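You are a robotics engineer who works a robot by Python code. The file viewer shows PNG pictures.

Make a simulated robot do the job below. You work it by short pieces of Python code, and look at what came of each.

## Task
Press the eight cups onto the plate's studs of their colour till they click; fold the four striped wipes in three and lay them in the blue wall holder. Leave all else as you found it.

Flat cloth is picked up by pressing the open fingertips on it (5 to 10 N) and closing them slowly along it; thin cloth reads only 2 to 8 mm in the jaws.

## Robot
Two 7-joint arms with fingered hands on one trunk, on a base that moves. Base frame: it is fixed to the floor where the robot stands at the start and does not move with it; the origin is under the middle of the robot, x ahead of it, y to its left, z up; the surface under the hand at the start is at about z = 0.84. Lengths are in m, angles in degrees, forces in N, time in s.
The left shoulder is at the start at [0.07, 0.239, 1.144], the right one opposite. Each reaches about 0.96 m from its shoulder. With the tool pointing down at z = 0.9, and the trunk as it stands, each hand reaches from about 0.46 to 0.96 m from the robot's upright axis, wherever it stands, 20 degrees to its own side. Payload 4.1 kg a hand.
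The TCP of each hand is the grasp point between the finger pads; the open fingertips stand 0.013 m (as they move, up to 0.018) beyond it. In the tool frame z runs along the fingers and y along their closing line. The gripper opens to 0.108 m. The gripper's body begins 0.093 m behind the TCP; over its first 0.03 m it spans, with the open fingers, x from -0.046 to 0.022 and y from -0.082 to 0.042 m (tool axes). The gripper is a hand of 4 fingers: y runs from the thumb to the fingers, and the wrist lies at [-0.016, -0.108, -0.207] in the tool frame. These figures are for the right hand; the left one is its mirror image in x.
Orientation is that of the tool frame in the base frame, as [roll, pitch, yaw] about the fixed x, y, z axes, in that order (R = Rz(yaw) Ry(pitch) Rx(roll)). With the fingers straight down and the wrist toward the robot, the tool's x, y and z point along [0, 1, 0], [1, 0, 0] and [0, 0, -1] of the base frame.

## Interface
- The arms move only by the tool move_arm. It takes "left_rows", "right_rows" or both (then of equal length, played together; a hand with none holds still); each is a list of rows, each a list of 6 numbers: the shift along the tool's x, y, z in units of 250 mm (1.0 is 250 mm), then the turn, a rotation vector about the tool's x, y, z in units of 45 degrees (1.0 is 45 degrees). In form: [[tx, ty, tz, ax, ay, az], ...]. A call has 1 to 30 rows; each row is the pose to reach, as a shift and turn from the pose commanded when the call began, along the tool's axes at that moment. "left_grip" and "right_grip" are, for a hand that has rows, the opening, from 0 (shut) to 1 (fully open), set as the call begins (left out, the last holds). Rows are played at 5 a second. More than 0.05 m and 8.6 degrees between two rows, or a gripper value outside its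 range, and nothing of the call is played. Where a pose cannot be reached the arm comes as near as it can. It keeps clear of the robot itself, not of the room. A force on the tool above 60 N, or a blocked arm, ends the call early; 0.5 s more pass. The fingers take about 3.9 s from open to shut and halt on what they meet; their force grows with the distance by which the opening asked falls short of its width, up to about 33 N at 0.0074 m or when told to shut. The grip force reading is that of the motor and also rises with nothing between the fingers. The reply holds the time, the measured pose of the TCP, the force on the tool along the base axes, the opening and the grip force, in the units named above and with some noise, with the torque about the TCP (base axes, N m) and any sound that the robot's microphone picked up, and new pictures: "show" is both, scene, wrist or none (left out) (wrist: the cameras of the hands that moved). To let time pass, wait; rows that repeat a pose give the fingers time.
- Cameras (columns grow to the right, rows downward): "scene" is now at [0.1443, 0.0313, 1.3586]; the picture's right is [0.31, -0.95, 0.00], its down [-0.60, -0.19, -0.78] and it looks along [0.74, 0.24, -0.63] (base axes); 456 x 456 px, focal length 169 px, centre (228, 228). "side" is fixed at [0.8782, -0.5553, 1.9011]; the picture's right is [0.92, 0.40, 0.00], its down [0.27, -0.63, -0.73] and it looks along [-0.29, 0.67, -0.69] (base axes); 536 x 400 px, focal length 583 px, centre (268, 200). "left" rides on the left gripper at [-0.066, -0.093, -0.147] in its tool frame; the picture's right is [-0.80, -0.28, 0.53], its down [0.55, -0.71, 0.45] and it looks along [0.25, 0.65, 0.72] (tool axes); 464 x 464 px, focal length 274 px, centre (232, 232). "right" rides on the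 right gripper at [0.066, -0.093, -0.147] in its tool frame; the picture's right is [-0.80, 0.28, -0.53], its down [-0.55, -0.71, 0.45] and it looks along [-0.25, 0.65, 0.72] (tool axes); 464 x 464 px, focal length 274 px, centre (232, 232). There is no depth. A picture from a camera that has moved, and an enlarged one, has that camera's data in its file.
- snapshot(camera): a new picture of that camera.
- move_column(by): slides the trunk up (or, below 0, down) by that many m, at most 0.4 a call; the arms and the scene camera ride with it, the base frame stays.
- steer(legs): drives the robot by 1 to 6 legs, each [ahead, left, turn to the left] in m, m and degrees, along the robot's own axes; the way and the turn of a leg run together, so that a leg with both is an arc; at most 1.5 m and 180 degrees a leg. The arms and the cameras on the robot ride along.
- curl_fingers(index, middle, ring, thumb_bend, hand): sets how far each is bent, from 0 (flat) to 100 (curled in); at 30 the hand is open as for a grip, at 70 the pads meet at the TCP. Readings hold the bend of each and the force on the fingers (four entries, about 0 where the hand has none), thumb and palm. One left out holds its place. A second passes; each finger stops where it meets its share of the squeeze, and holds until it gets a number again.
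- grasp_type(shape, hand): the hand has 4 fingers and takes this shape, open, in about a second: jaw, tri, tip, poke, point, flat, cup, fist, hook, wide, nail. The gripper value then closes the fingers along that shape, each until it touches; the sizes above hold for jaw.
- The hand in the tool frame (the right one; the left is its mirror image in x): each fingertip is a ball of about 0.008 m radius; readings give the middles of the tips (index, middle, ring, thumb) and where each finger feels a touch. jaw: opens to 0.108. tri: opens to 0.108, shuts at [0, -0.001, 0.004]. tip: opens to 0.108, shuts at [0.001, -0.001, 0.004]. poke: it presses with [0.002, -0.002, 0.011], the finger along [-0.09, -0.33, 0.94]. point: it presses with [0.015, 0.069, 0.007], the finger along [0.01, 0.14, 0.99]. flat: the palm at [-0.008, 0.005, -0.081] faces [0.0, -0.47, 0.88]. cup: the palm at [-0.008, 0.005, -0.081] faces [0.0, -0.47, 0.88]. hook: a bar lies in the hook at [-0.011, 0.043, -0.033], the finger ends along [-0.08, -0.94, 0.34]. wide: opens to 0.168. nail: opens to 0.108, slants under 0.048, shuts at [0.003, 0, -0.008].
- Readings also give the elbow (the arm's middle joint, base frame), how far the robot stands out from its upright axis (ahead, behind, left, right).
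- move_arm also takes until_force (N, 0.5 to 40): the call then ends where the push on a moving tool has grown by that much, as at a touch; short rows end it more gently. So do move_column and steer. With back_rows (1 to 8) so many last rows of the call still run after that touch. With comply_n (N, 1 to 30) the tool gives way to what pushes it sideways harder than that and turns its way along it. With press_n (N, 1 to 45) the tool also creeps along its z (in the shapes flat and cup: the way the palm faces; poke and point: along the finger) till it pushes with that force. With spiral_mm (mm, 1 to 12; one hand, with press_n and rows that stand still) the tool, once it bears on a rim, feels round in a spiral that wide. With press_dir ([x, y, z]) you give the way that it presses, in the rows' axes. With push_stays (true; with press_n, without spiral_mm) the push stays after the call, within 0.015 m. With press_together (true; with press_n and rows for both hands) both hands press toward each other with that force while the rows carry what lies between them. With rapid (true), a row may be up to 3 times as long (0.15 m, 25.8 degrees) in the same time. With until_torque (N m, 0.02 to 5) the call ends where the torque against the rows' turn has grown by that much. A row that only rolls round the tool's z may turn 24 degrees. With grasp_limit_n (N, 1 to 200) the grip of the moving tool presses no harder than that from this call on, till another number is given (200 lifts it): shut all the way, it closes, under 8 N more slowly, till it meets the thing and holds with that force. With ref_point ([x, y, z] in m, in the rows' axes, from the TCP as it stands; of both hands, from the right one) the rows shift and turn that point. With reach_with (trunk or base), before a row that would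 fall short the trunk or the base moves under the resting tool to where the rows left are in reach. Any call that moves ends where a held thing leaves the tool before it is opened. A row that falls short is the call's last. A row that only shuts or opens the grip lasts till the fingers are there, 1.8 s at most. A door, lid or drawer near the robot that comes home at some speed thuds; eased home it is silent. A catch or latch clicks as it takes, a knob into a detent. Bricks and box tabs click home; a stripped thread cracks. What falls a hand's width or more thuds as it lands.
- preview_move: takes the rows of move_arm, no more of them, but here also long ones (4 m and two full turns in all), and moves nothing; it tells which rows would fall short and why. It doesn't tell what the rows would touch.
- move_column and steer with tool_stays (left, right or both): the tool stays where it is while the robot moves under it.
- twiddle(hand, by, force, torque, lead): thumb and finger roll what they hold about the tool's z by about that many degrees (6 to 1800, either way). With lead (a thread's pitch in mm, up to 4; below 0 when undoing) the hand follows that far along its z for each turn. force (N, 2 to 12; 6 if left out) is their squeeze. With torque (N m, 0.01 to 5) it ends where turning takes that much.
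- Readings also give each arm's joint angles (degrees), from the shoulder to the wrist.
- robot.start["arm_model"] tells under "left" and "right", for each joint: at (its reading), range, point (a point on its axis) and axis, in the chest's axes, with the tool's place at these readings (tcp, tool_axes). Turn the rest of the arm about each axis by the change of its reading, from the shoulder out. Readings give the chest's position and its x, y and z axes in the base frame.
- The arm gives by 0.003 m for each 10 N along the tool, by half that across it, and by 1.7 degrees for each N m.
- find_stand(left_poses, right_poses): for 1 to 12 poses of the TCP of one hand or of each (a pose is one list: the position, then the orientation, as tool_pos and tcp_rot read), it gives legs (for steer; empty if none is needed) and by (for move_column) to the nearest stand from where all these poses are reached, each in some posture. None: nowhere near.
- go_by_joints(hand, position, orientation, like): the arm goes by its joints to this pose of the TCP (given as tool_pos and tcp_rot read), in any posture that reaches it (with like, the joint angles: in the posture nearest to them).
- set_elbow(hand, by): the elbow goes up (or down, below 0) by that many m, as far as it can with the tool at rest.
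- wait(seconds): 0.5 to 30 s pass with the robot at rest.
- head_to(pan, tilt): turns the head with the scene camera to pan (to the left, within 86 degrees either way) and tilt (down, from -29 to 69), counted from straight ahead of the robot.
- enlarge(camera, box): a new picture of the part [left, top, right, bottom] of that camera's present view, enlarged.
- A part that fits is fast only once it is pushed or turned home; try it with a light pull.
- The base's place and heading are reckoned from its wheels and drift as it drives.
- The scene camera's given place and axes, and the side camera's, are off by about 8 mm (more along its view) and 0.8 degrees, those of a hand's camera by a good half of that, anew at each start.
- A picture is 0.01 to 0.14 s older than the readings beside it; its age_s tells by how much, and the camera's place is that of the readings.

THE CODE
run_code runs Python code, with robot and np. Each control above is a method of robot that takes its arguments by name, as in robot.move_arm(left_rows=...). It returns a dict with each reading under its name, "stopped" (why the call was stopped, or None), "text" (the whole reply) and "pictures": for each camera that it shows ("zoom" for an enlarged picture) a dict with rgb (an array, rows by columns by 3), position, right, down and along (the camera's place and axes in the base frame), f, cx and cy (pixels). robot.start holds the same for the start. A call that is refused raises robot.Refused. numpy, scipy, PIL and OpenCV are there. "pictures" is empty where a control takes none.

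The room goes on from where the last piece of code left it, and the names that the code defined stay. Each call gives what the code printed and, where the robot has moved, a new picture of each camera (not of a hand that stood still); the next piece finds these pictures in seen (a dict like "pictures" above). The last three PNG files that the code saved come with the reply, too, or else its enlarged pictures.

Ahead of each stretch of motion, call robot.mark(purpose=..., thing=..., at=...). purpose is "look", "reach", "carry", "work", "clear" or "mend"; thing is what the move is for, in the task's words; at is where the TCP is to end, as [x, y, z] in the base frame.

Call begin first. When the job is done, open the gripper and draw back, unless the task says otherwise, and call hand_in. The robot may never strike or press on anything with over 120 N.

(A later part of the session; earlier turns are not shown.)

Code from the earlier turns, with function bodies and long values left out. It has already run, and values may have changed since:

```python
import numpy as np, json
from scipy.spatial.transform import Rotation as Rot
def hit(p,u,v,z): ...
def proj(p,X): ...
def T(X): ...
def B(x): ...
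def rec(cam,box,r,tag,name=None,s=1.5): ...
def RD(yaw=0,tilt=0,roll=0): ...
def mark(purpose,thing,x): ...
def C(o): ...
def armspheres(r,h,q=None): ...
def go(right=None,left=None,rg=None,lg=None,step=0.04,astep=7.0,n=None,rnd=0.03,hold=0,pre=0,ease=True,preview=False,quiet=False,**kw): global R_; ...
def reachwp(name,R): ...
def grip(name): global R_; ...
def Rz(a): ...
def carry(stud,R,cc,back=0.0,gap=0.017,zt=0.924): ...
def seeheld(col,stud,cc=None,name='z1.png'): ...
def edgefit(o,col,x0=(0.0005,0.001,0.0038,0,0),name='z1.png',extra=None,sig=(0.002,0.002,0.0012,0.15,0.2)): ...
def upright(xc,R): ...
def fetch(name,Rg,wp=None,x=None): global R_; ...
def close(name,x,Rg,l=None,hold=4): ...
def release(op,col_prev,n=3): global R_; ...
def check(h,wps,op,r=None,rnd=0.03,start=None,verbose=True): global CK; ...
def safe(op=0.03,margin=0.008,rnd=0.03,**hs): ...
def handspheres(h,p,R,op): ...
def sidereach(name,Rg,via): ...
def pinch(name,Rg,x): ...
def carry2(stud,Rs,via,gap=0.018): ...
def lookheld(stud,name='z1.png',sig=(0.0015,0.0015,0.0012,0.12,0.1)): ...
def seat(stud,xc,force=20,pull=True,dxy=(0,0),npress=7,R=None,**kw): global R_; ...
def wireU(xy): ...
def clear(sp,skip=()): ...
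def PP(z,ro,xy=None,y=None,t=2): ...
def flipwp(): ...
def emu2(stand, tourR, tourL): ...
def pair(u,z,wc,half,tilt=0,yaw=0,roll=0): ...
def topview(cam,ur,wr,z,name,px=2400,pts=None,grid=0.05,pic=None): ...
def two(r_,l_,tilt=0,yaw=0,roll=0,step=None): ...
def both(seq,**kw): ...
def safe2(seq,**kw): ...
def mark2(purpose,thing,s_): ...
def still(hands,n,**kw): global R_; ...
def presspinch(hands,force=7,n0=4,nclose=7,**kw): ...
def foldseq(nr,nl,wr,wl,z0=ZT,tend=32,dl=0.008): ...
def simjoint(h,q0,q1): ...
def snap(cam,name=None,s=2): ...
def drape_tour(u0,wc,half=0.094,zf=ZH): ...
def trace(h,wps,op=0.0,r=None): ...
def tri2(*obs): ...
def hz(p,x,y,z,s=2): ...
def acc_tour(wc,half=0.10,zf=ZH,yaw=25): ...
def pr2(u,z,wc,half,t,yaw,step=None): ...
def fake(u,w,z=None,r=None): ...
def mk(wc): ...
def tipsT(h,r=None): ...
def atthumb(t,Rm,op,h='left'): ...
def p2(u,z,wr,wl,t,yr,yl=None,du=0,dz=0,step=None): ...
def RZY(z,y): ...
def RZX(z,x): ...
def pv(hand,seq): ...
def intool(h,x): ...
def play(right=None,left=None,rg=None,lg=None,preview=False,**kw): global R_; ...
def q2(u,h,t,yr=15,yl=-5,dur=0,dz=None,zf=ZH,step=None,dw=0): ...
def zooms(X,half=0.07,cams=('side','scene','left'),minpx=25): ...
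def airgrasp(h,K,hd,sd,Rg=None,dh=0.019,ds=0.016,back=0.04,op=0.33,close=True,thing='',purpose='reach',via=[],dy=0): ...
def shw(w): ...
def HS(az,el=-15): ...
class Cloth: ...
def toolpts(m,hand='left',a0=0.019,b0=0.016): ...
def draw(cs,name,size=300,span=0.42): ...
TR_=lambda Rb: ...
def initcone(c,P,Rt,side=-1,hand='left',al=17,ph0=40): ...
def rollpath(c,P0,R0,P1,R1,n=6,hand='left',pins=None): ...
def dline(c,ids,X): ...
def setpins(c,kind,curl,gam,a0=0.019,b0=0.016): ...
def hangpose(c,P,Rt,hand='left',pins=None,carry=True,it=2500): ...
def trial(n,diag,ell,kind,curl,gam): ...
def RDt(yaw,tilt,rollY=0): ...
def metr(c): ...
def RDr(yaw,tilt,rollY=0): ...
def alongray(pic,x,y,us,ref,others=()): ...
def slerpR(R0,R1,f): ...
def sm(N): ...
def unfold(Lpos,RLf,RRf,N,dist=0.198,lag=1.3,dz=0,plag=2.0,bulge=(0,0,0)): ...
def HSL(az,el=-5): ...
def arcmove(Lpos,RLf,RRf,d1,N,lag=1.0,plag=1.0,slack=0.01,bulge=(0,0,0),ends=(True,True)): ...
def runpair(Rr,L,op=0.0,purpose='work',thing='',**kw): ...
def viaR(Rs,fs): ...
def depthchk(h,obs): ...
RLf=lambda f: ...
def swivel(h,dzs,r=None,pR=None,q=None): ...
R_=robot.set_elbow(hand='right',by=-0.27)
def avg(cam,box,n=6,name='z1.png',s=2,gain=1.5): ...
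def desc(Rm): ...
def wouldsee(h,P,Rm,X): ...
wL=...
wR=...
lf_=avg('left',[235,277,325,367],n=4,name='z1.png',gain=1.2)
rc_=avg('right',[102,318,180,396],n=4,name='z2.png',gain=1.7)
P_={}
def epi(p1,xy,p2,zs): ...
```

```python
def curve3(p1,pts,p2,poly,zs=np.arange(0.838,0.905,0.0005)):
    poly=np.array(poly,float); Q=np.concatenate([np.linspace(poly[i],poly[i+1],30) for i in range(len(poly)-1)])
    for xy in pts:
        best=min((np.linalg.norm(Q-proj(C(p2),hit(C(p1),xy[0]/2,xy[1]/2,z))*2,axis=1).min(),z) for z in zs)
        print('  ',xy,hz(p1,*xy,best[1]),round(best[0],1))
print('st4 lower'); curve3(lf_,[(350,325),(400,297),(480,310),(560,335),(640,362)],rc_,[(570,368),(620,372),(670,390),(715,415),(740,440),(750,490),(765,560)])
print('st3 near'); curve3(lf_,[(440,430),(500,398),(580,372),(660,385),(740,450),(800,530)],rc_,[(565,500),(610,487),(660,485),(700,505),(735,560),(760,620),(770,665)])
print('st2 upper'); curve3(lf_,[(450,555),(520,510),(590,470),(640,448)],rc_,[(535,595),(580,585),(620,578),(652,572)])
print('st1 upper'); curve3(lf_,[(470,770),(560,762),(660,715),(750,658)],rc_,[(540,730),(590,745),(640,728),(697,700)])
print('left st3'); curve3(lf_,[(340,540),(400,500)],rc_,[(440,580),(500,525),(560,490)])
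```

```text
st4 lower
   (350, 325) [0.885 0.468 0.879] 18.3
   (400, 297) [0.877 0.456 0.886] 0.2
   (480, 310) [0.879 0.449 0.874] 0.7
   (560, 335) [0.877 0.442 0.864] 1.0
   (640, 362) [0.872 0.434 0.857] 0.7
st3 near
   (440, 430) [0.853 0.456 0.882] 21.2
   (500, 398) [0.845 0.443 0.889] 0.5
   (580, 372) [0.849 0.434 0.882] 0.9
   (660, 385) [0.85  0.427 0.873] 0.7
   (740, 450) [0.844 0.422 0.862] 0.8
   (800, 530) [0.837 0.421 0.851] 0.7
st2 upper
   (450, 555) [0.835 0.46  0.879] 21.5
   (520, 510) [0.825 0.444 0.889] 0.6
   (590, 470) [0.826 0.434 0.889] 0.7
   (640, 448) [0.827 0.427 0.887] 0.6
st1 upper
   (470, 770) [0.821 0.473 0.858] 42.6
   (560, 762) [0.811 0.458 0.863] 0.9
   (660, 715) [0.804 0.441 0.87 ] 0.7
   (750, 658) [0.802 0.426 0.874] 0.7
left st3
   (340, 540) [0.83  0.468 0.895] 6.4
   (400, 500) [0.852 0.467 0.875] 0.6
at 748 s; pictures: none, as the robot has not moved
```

```python
G=np.array([0.831,0.442,0.868]); Rg=RD(-8,14); zt=T(Rg[:,2])
wL=[(B(G-0.07*zt),Rg),(B(G),Rg,0.02)]
if safe(op=0.045,left=wL,rnd=0.03):
    mark('reach','red wipe',G); go(left=wL,lg=0.42,step=0.04,rnd=0.03)
    lf_=rec('left',[170,170,380,380],R_,'l1','z1.png',2)
    rc_=rec('right',[90,300,200,410],R_,'l1','z2.png',2)
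    print(tipsT('left'))
```

```text
left arm (0.0823, 'holder floor', [0.817, 0.443, 0.922]) hand (0.0546, 'holder floor', [0.737, 0.414, 1.02]) ikerr 0.0 q [  68.   41. -115.   61.  -10.  -19.  131.]
t=749.9 stopped=None
 left: T=[0.8322 0.4407 0.8681] y=[ 0.959 -0.136  0.247] z=[ 0.244 -0.036 -0.969] F=[-0.9  0.7  1.3] open=0.0436 gf=0.1 ff=[0.0, 0.0, 0.0, 0.1, 0.1, 0.1] q=[  69.   41. -116.   62.  -11.  -20.  133.]
[[0.8605 0.4282 0.8724]
 [0.8635 0.4456 0.8725]
 [0.8661 0.4641 0.8748]
 [0.8043 0.4476 0.8586]]
at 750 s; pictures: scene, left, side, z1.png, z2.png
```

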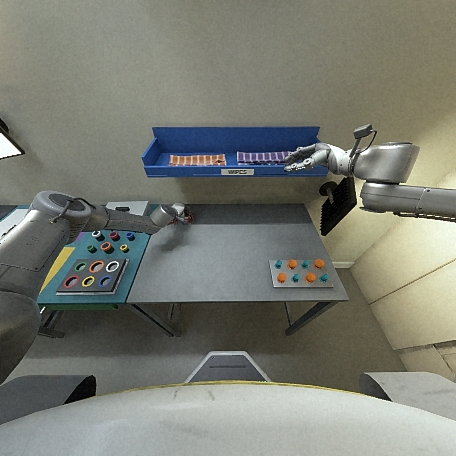

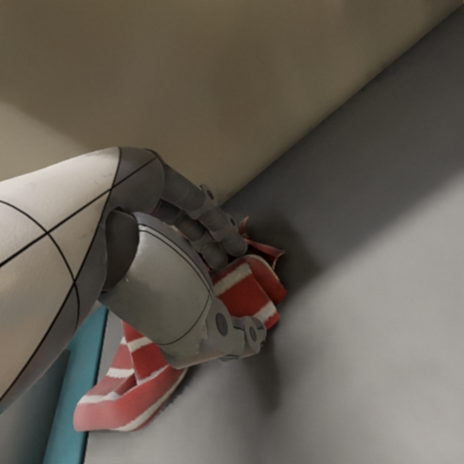

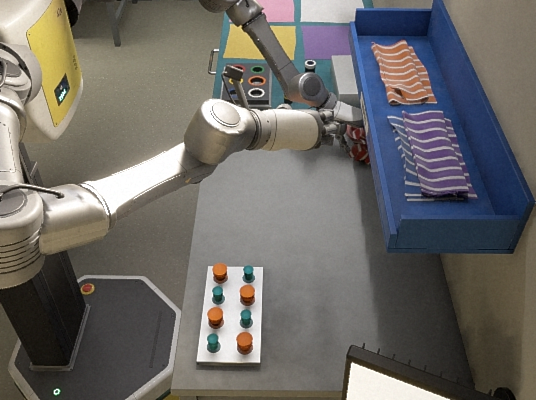

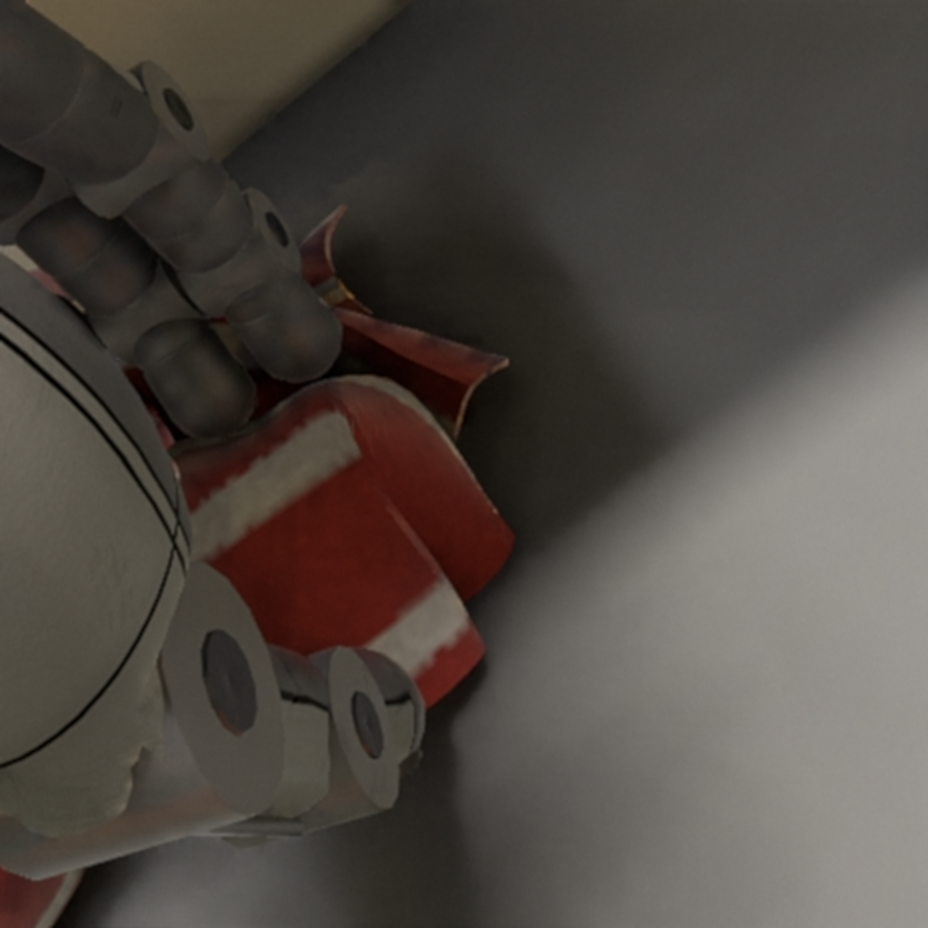

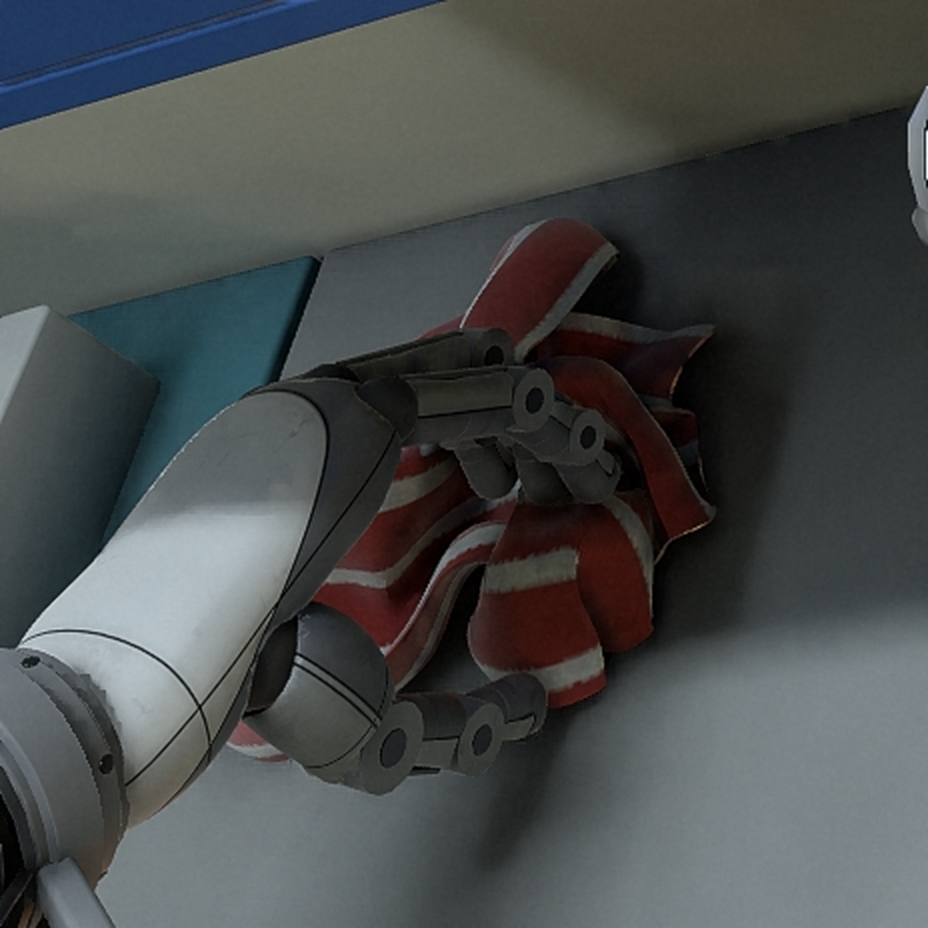

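```python
mark('reach','red wipe',G-[0,0,0.005]); go(left=[(B(G+[0,0.001,-0.005]),Rg)],n=2,ease=False,hold=2,lg=0.0)
lf_=rec('left',[170,170,380,380],R_,'l1','z1.png',2)
rc_=rec('right',[90,300,200,410],R_,'l1','z2.png',2)
```

```text
t=751.2 stopped=None
 left: T=[0.8313 0.4433 0.863 ] y=[ 0.962 -0.135  0.239] z=[ 0.236 -0.035 -0.971] F=[-1.2  1.1  0.4] open=0.0136 gf=0.1 ff=[0.0, 0.0, 0.1, 0.0, 0.1, 0.0] q=[  68.   41. -116.   61.  -11.  -19.  132.]
  [left_mean force]: [-1.44, 0.52, 0.48]
at 752 s; pictures: scene, left, side, z1.png, z2.png
```

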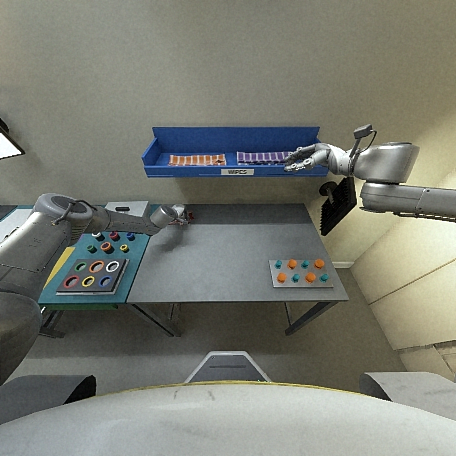

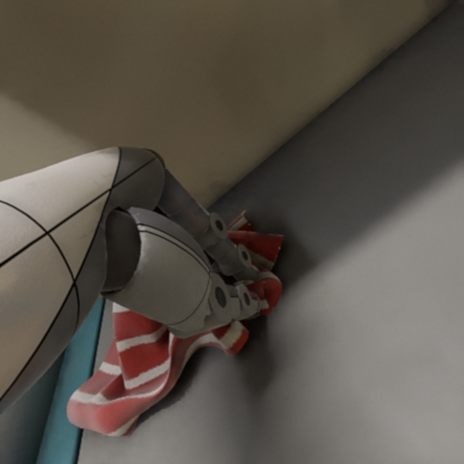

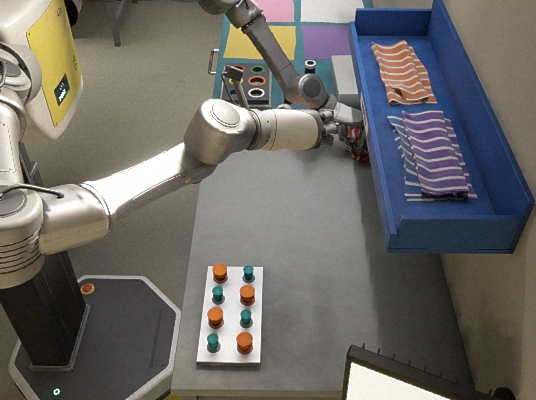

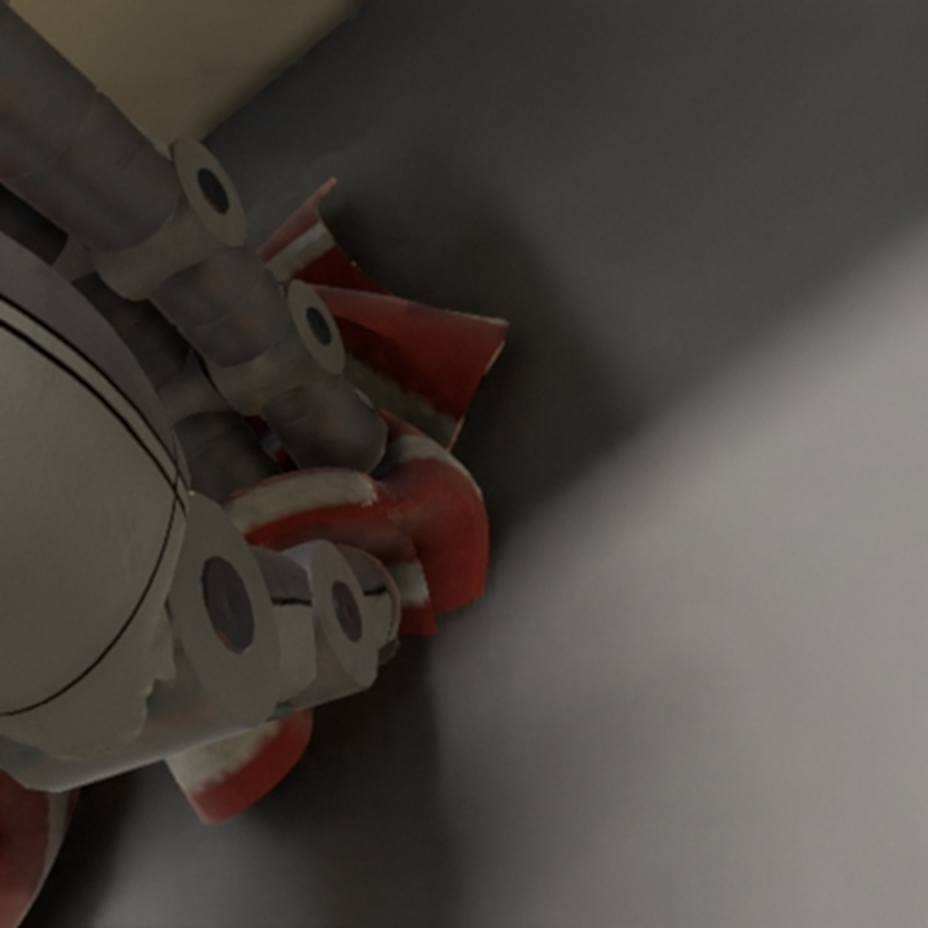

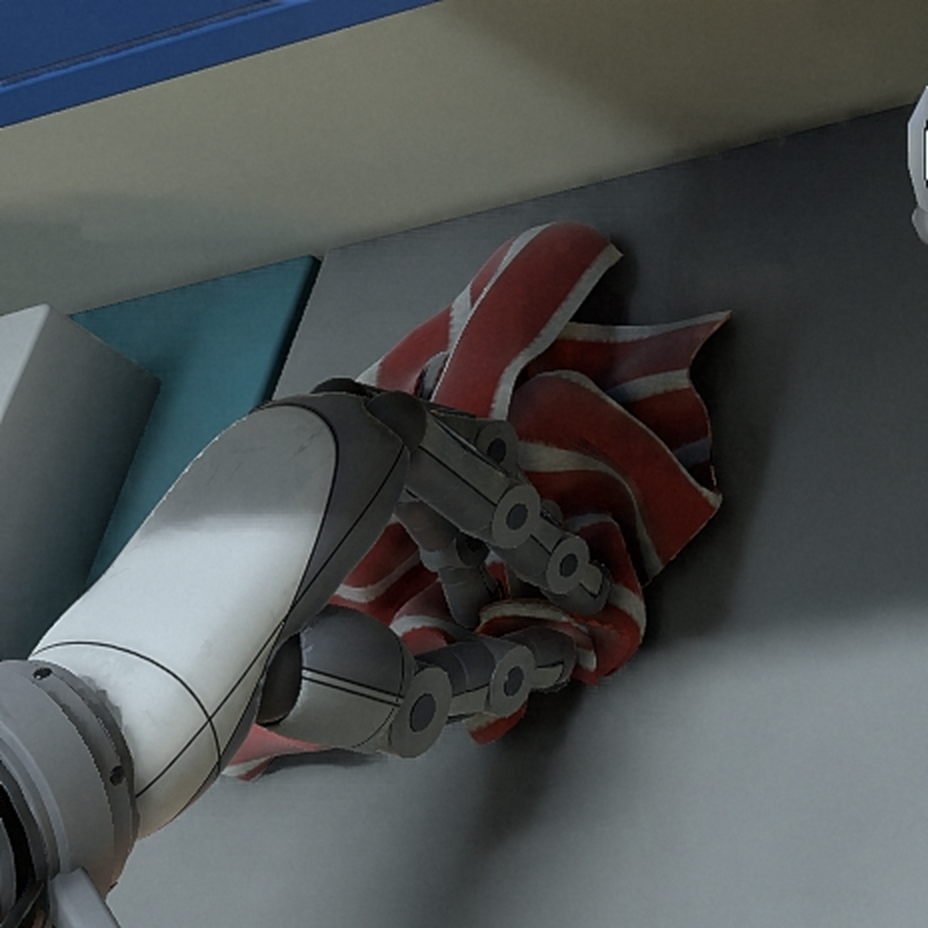

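```python
lf_=avg('left',[190,210,330,350],n=2,name='z1.png',gain=1.8)
rc_=avg('right',[110,320,190,400],n=2,name='z2.png',gain=2.0)
wL=[(B([0.815,0.425,0.895]),RD(-10,14)),(B([0.75,0.32,0.975]),RD(-22,12)),(B([0.69,0.22,1.045]),RD(-30,12))]
wR=[(B([0.62,0.02,1.15]),HS(68,-28)),(B([0.64,0.10,0.96]),HS(62,-30))]
print(safe(op=0.03,left=wL,right=wR))
```

```text
left arm (0.0954, 'holder floor', [0.807, 0.412, 0.904]) hand (0.0546, 'holder floor', [0.707, 0.248, 1.025]) ikerr 0.0 q [ 100.   40. -128.  106.    4.  -33.  126.]
right arm (0.055, 'cups', [0.64, 0.1, 0.96]) hand (0.0798, 'cups', [0.64, 0.1, 0.96]) ikerr 0.0 q [ 24.  48. -64. 107. -28. -39. 155.]
True
at 752 s; pictures: scene, side, z1.png, z2.png
```

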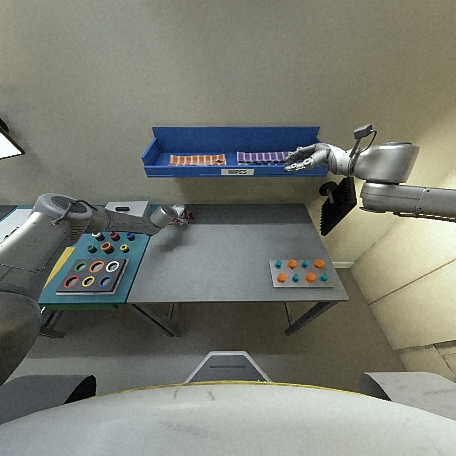

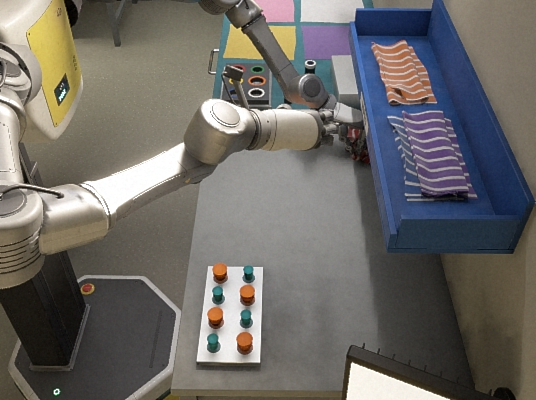

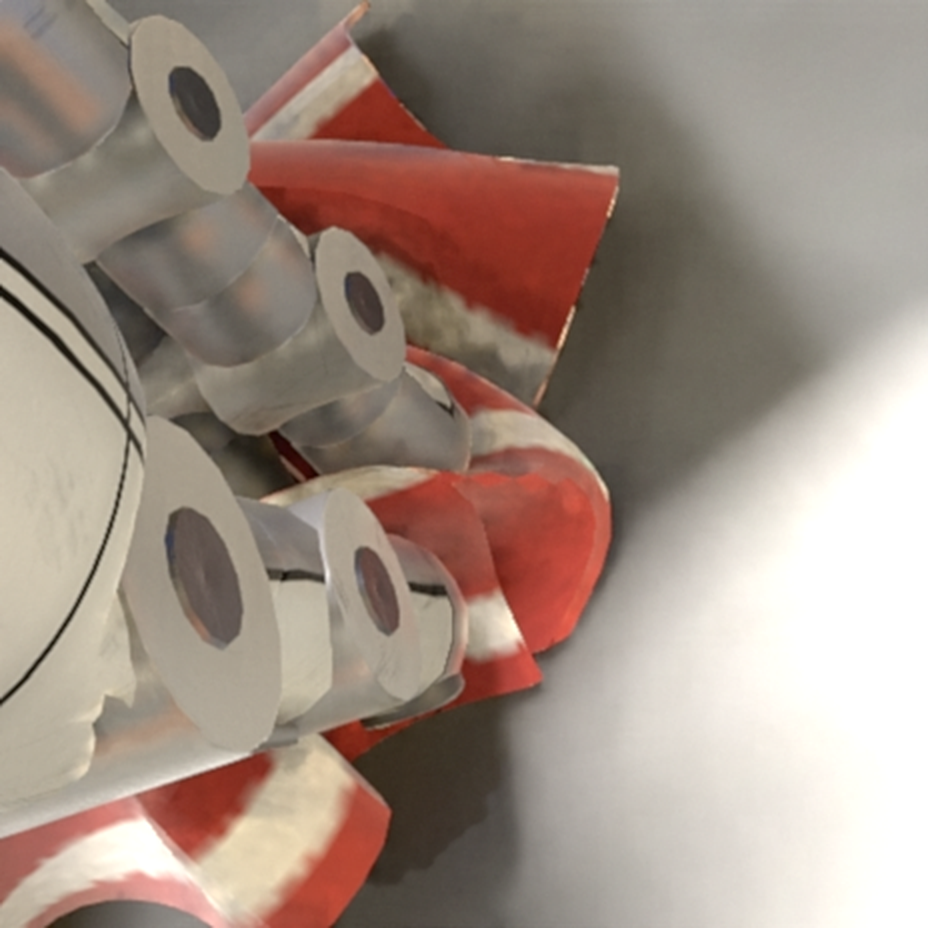

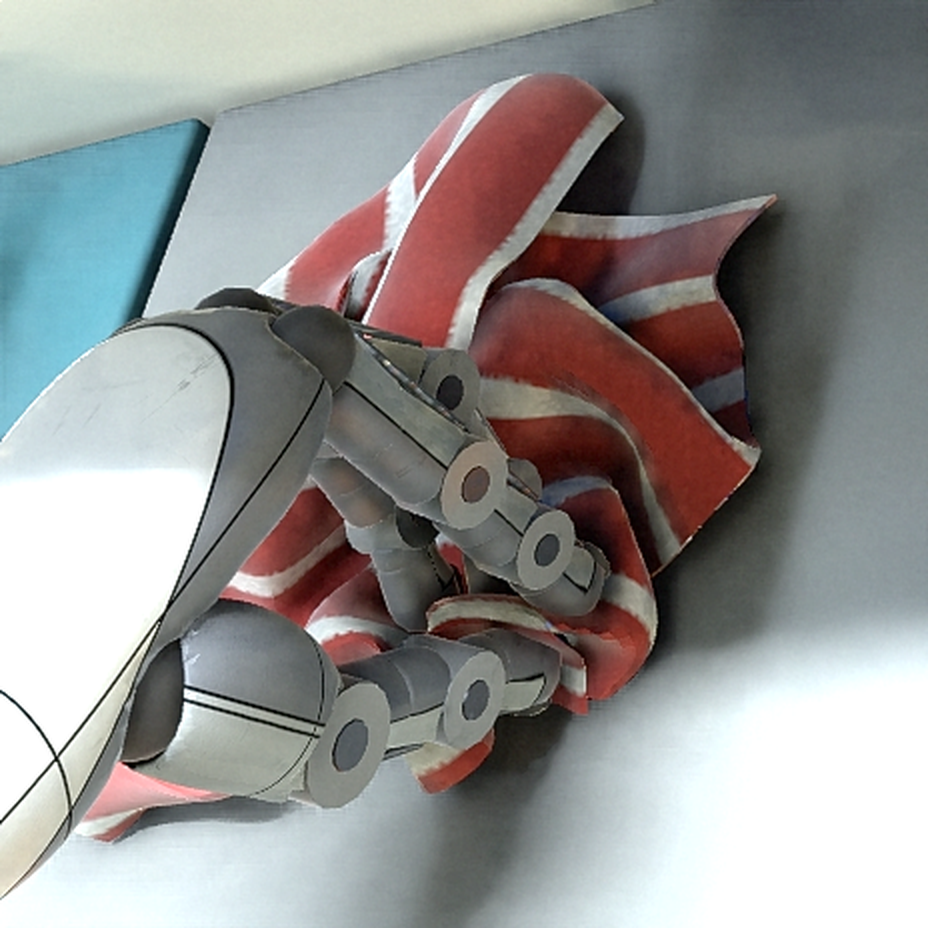

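```python
wR=[(B([0.63,0.02,1.18]),HS(70,-28)),(B([0.63,0.07,1.02]),HS(66,-30))]
if safe(op=0.03,left=wL,right=wR):
    mark('carry','red wipe',[0.69,0.22,1.045]); go(left=wL,right=wR,step=0.022,rnd=0.03,pre=1)
```

```text
left arm (0.0954, 'holder floor', [0.807, 0.412, 0.904]) hand (0.0546, 'holder floor', [0.707, 0.248, 1.025]) ikerr 0.0 q [ 100.   40. -128.  106.    4.  -33.  126.]
right arm (0.1143, 'cups', [0.63, 0.07, 1.02]) hand (0.1014, 'holder lip', [0.643, 0.02, 1.224]) ikerr 0.0 q [ 27.  58. -63. 116. -20. -36. 153.]
t=756.4 stopped=None
 right: T=[0.6284 0.0702 1.0203] y=[ 0.912 -0.41  -0.005] z=[ 0.353  0.793 -0.497] F=[-0.2 -3.9  1.6] open=0.028 gf=0.0 ff=[0.0, 0.0, 0.1, 0.1, 0.0, 0.1] q=[ 23.  56. -58. 117. -16. -36. 146.]
 left: T=[0.6892 0.2195 1.0449] y=[ 0.847 -0.488  0.21 ] z=[ 0.183 -0.102 -0.978] F=[-1.3  1.4 -0.7] open=0.0 gf=14.7 ff=[0.0, 0.1, 0.0, 0.0, 0.0, 0.0] q=[ 100.   40. -128.  107.    4.  -34.  125.]
at 757 s; pictures: scene, right, left, side
```

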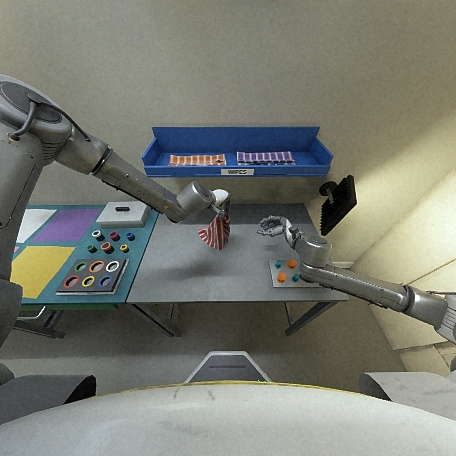

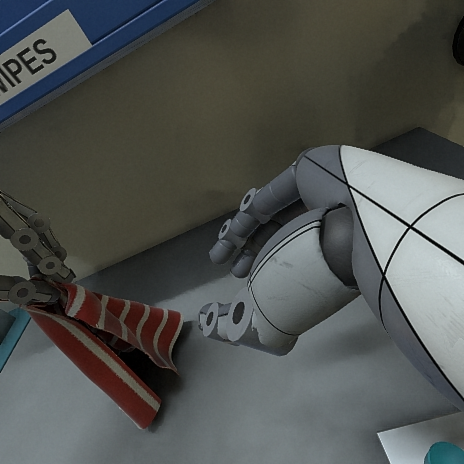

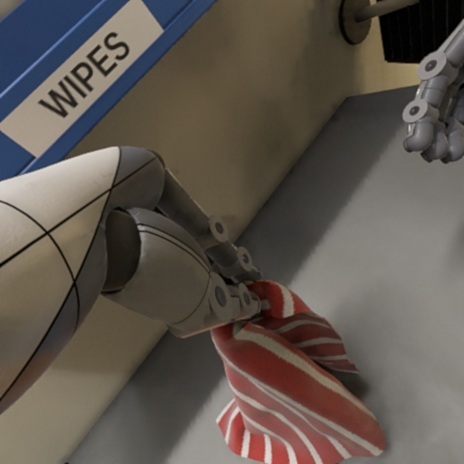

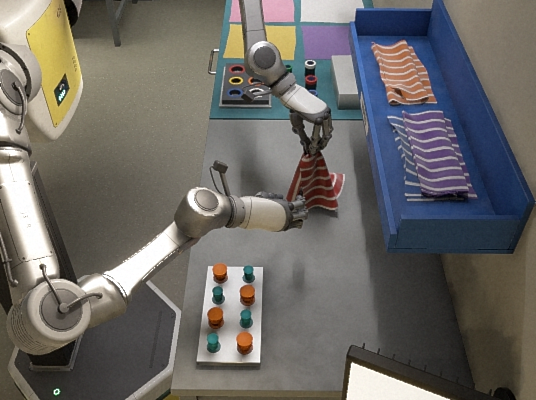

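```python
rc_=avg('right',[10,255,200,445],n=2,name='z1.png',gain=1.8)
lf_=avg('left',[200,264,400,464],n=2,name='z2.png',gain=1.2)
sd_=avg('side',[270,130,370,230],n=2,name='z3.png',gain=1.2)
```

```text
at 758 s; pictures: z1.png, z2.png, z3.png
```

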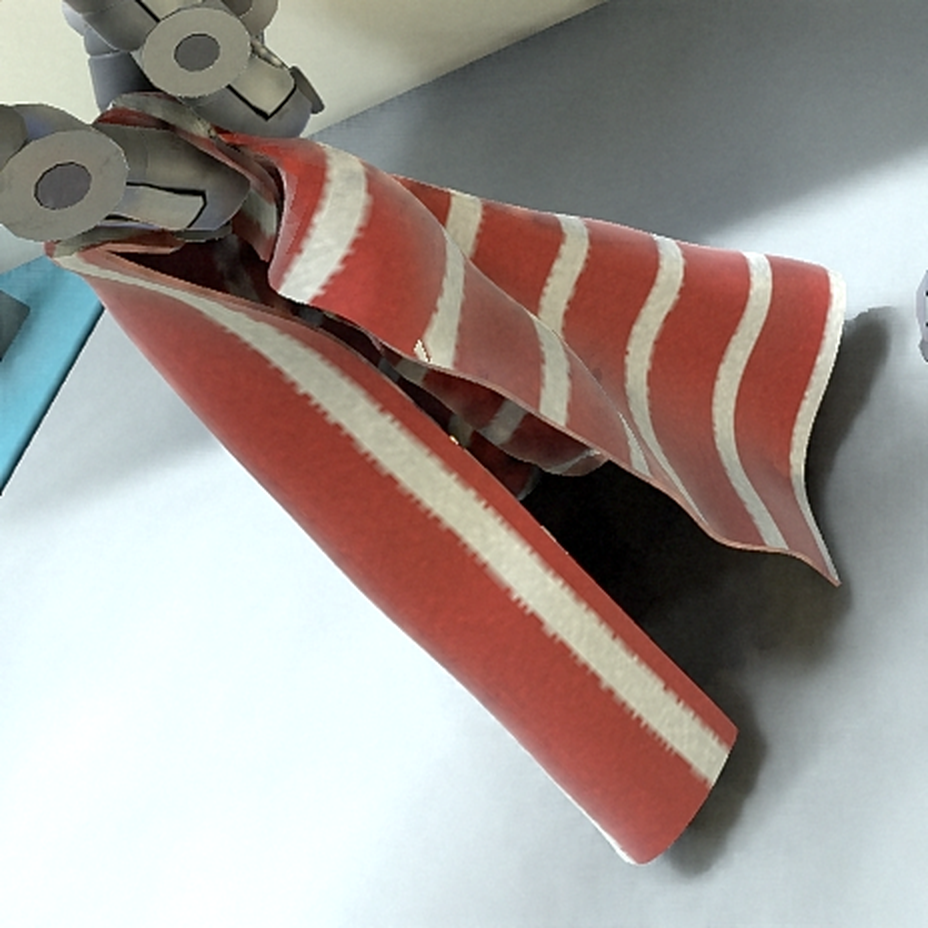

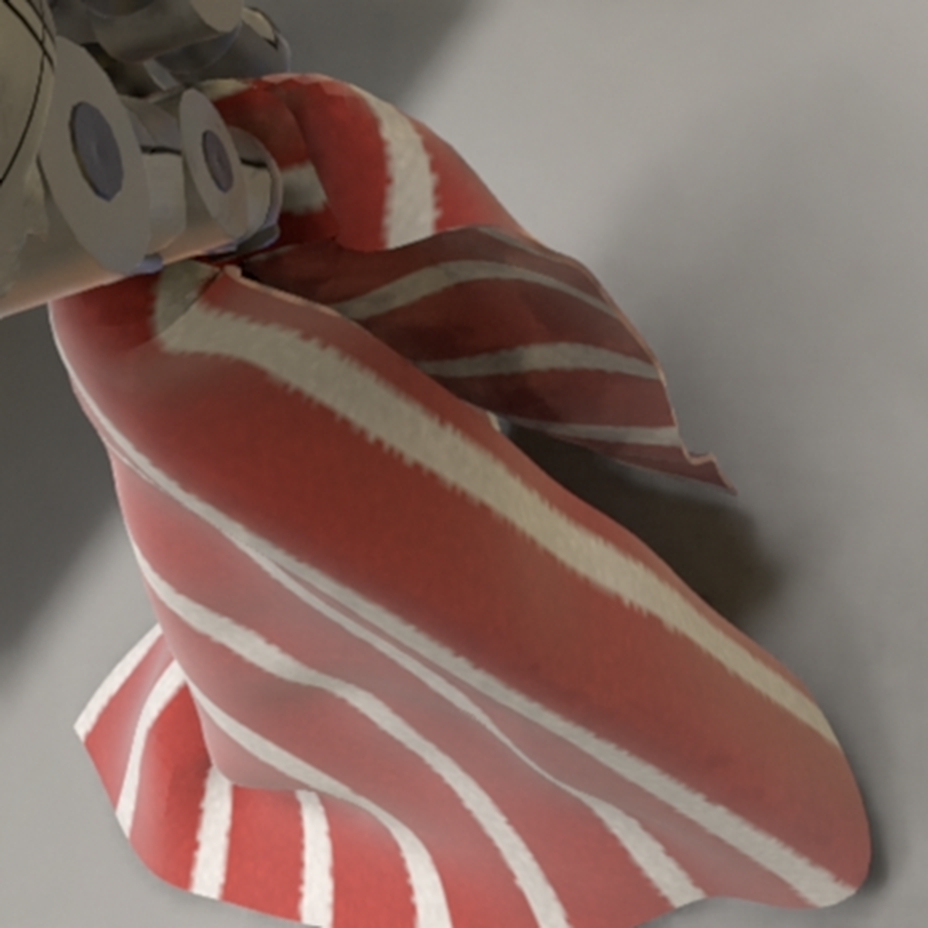

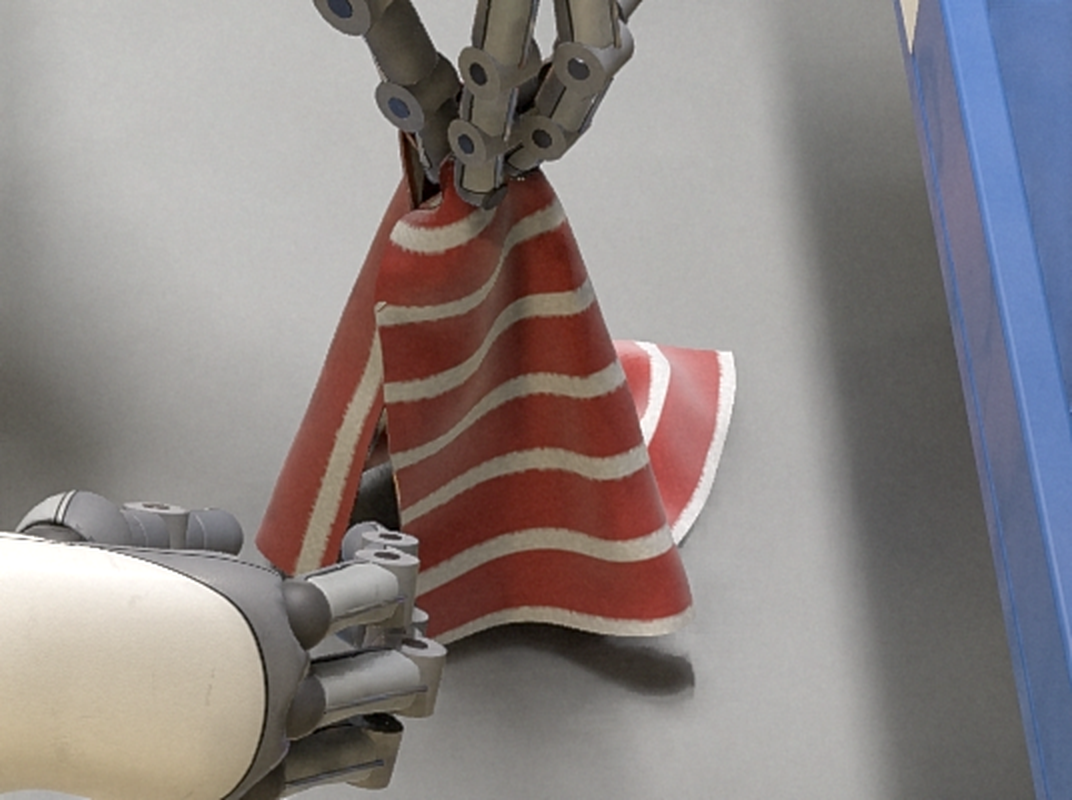

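```python
K,e=tri2((rc_,838,585,2),(lf_,737,492,2)); print('B',K,e)
print('st8 hem',tri2((rc_,775,548,2),(lf_,700,455,2)))
print('st7 hem',tri2((rc_,690,508,2),(lf_,678,435,2)))
print('st6 hem',tri2((rc_,640,473,2),(lf_,660,368,2)),tri2((rc_,640,473,2),(sd_,393,460,2)))
print('st5 hem',tri2((rc_,555,420,2),(sd_,385,393,2)),'st7',tri2((rc_,690,508,2),(sd_,402,513,2)))
print('far',tri2((rc_,845,285,2),(sd_,692,620,2)))
print('edge'); curve3(sd_,[(450,640),(490,626),(530,621),(580,627),(640,637)],rc_,[(838,585),(822,540),(805,490),(808,440),(825,390),(842,330),(845,285)],zs=np.arange(0.838,0.93,0.0005))
print('st8'); curve3(sd_,[(425,583),(460,560),(500,543),(550,537),(620,548)],rc_,[(775,548),(750,505),(728,455),(725,400),(745,345),(760,290),(758,255)],zs=np.arange(0.838,0.95,0.0005))
print('D',hz(rc_,737,730,0.846),hz(rc_,640,862,0.846),hz(lf_,865,860,0.846))
print(proj(C(sd_),B(K))*2)
```

```text
B [0.678 0.208 0.848] [0.0011, 0.0011]
st8 hem (array([0.676, 0.208, 0.877]), [0.0014, 0.0014])
st7 hem (array([0.669, 0.208, 0.91 ]), [0.0006, 0.0006])
st6 hem (array([0.665, 0.202, 0.936]), [0.0006, 0.0006]) (array([0.662, 0.2  , 0.94 ]), [0.002, 0.002])
st5 hem (array([0.659, 0.199, 0.969]), [0.002, 0.002]) st7 (array([0.666, 0.204, 0.916]), [0.0009, 0.0009])
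far (array([0.758, 0.203, 0.867]), [0.0053, 0.0053])
edge
   (450, 640) [0.684 0.205 0.862] 0.6
   (490, 626) [0.697 0.207 0.866] 0.3
   (530, 621) [0.707 0.189 0.886] 0.3
   (580, 627) [0.722 0.183 0.89 ] 0.3
   (640, 637) [0.742 0.19  0.879] 0.4
st8
   (425, 583) [0.675 0.205 0.887] 0.5
   (460, 560) [0.686 0.209 0.893] 0.9
   (500, 543) [0.698 0.208 0.901] 0.8
   (550, 537) [0.711 0.182 0.929] 0.4
   (620, 548) [0.734 0.197 0.911] 0.4
D [0.65  0.236 0.846] [0.628 0.26  0.846] [0.629 0.249 0.846]
[428.8238 664.8994]
at 758 s; pictures: none, as the robot has not moved
```

```python
print([ (j['range']) for j in robot.start['arm_model']['right']['joints']] if 'joints' in robot.start['arm_model']['right'] else robot.start['arm_model']['right'])
def HSr(az,el,roll=0): return HS(az,el)@Rot.from_rotvec([0,0,np.radians(roll)]).as_matrix()
print(desc(HSr(50,-25,-15)))
for az,el,ro in[(50,-25,0),(50,-25,-15),(40,-25,-15),(60,-25,-15)]:
    wR=[(B([0.64,0.11,0.96]),HSr(az,el,ro)),(B([0.705,0.21,0.91]),HSr(az,el,ro))]
    wL=[(B([0.69,0.22,1.088]),RD(25,12)),(B([0.69,0.22,1.088]),RD(25,12))]
    print(az,el,ro,safe(op=0.03,right=wR,left=wL))
```

```text
{'at': [80.76, 30.87, -49.11, 92.9, -129.99, 99.13, -114.66], 'range': [[-66.0, 170.0], [-23.0, 147.0], [-147.0, 147.0], [2.0, 144.0], [-164.0, 164.0], [-115.0, 115.0], [-172.0, 172.0]], 'point': [[0.0659, -0.1678, 0.0002], [0.0873, -0.236, 0.0176], [0.1975, -0.2672, 0.0089], [0.4634, -0.3123, 0.0003], [0.5185, -0.2248, 0.0385], [0.5233, 0.0037, 0.0877], [0.5567, 0.0038, 0.0439]], 'axis': [[-0.0011, -0.9559, 0.2937], [-0.1571, -0.2899, -0.9441], [0.9593, -0.2719, -0.0762], [-0.0348, -0.3814, 0.9238], [0.2313, 0.8962, 0.3787], [-0.7225, 0.4189, -0.55], [0.6065, 0.0023, -0.7951]], 'slides': [False, False, False, False, False, False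, False], 'tcp': [0.6328, 0.0205, -0.1186], 'tool_axes': [[0.0, 1.0, 0.0029], [1.0, 0.0, 0.0059], [0.0059, 0.003, -1.0]]}
('x', [0.06, 0.48, 0.88], 'y', [0.81, -0.54, 0.23], 'z', [0.58, 0.69, -0.42])
right arm (0.0287, 'cups', [0.705, 0.21, 0.91]) hand (0.0733, 'cups', [0.65, 0.125, 0.953]) ikerr 0.0 q [ 24.  19. -57.  81. -42. -44. 159.]
left arm (0.1753, 'holder lip', [0.689, 0.22, 1.049]) hand (0.0488, 'holder floor', [0.69, 0.22, 1.088]) ikerr 0.0 q [ 111.   25. -122.  109.   57.  -73.  144.]
50 -25 0 True
right arm (0.0015, 'cups', [0.696, 0.196, 0.917]) hand (0.0668, 'cups', [0.659, 0.139, 0.945]) ikerr 0.0 q [ 22.  19. -53.  76. -62. -34. 163.]
left arm (0.1753, 'holder lip', [0.689, 0.22, 1.049]) hand (0.0488, 'holder floor', [0.69, 0.22, 1.088]) ikerr 0.0 q [ 111.   25. -122.  109.   57.  -73.  144.]
NOT SAFE 0.0015 every row is in reach
50 -25 -15 False
right arm (0.0041, 'table', [0.705, 0.21, 0.91]) hand (0.0761, 'cups', [0.649, 0.124, 0.954]) ikerr 0.0 q [ 24.  17. -58.  76. -58. -49. 163.]
left arm (0.1753, 'holder lip', [0.689, 0.22, 1.049]) hand (0.0488, 'holder floor', [0.69, 0.22, 1.088]) ikerr 0.0 q [ 111.   25. -122.  109.   57.  -73.  144.]
NOT SAFE 0.0041 every row is in reach
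40 -25 -15 False
right arm (-0.0159, 'cups', [0.677, 0.168, 0.931]) hand (0.0548, 'cups', [0.668, 0.154, 0.938]) ikerr 0.0 q [ 16.  13. -36.  74. -65. -10. 150.]
left arm (0.1753, 'holder lip', [0.689, 0.22, 1.049]) hand (0.0488, 'holder floor', [0.69, 0.22, 1.088]) ikerr 0.0 q [ 111.   25. -122.  109.   57.  -73.  144.]
NOT SAFE -0.0159 every row is in reach
60 -25 -15 False
at 758 s; pictures: scene, side
```

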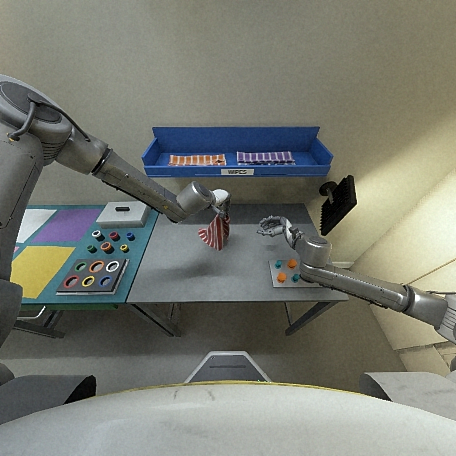

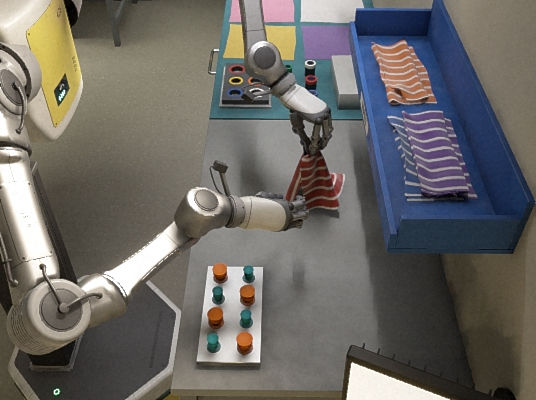

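```python
wL=[(B([0.688,0.228,1.118]),RD(25,12))]
wR=[(B([0.63,0.095,1.0]),HS(58,-24))]
if safe(op=0.03,left=wL,right=wR):
    mark('carry','red wipe',[0.688,0.228,1.118]); go(left=wL,right=wR,step=0.02,astep=5)
```

```text
left arm (0.1758, 'holder lip', [0.689, 0.22, 1.052]) hand (0.0467, 'holder floor', [0.688, 0.226, 1.103]) ikerr 0.0 q [ 114.   27. -122.  111.   60.  -72.  143.]
right arm (0.0801, 'cups', [0.63, 0.095, 1.0]) hand (0.1051, 'cups', [0.63, 0.095, 1.0]) ikerr 0.0 q [ 17.  44. -54. 112. -29. -41. 151.]
t=761.3 stopped=None
 right: T=[0.6311 0.0947 0.9999] y=[ 0.847 -0.532 -0.001] z=[ 0.485  0.773 -0.408] F=[ 1.5 -2.9  1.2] open=0.028 gf=0.1 ff=[0.0, 0.1, 0.0, 0.0, 0.0, 0.0] q=[ 15.  43. -51. 113. -27. -40. 147.]
 left: T=[0.6882 0.2278 1.1182] y=[0.885 0.417 0.206] z=[ 0.187  0.086 -0.979] F=[-1.2  0.5  0.6] open=0.0 gf=14.7 ff=[0.0, 0.1, 0.1, 0.0, 0.0, 0.0] q=[ 113.   28. -120.  112.   59.  -75.  142.]
at 762 s; pictures: scene, right, left, side
```

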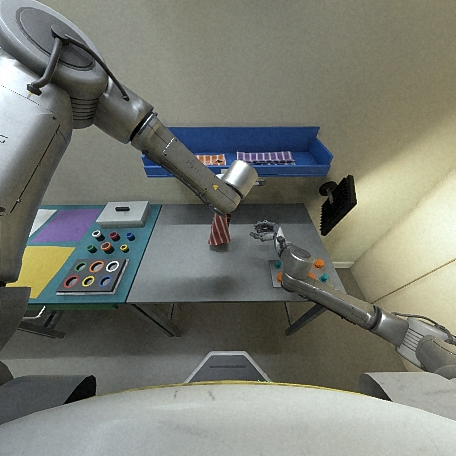

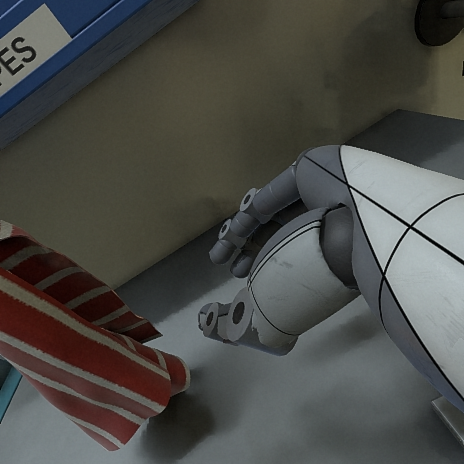

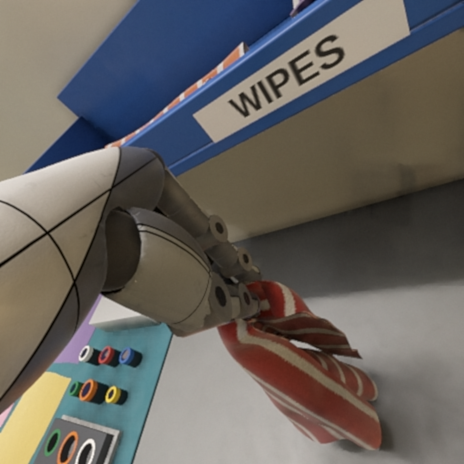

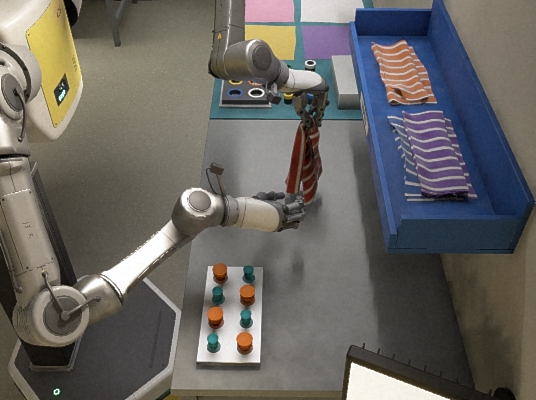

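```python
rc_=avg('right',[0,180,250,430],n=2,name='z1.png',gain=1.8)
sc_=avg('scene',[185,185,255,255],n=3,name='z2.png',gain=1.2)
sd_=avg('side',[270,110,380,220],n=2,name='z3.png',gain=1.2)
```

```text
at 762 s; pictures: z1.png, z2.png, z3.png
```

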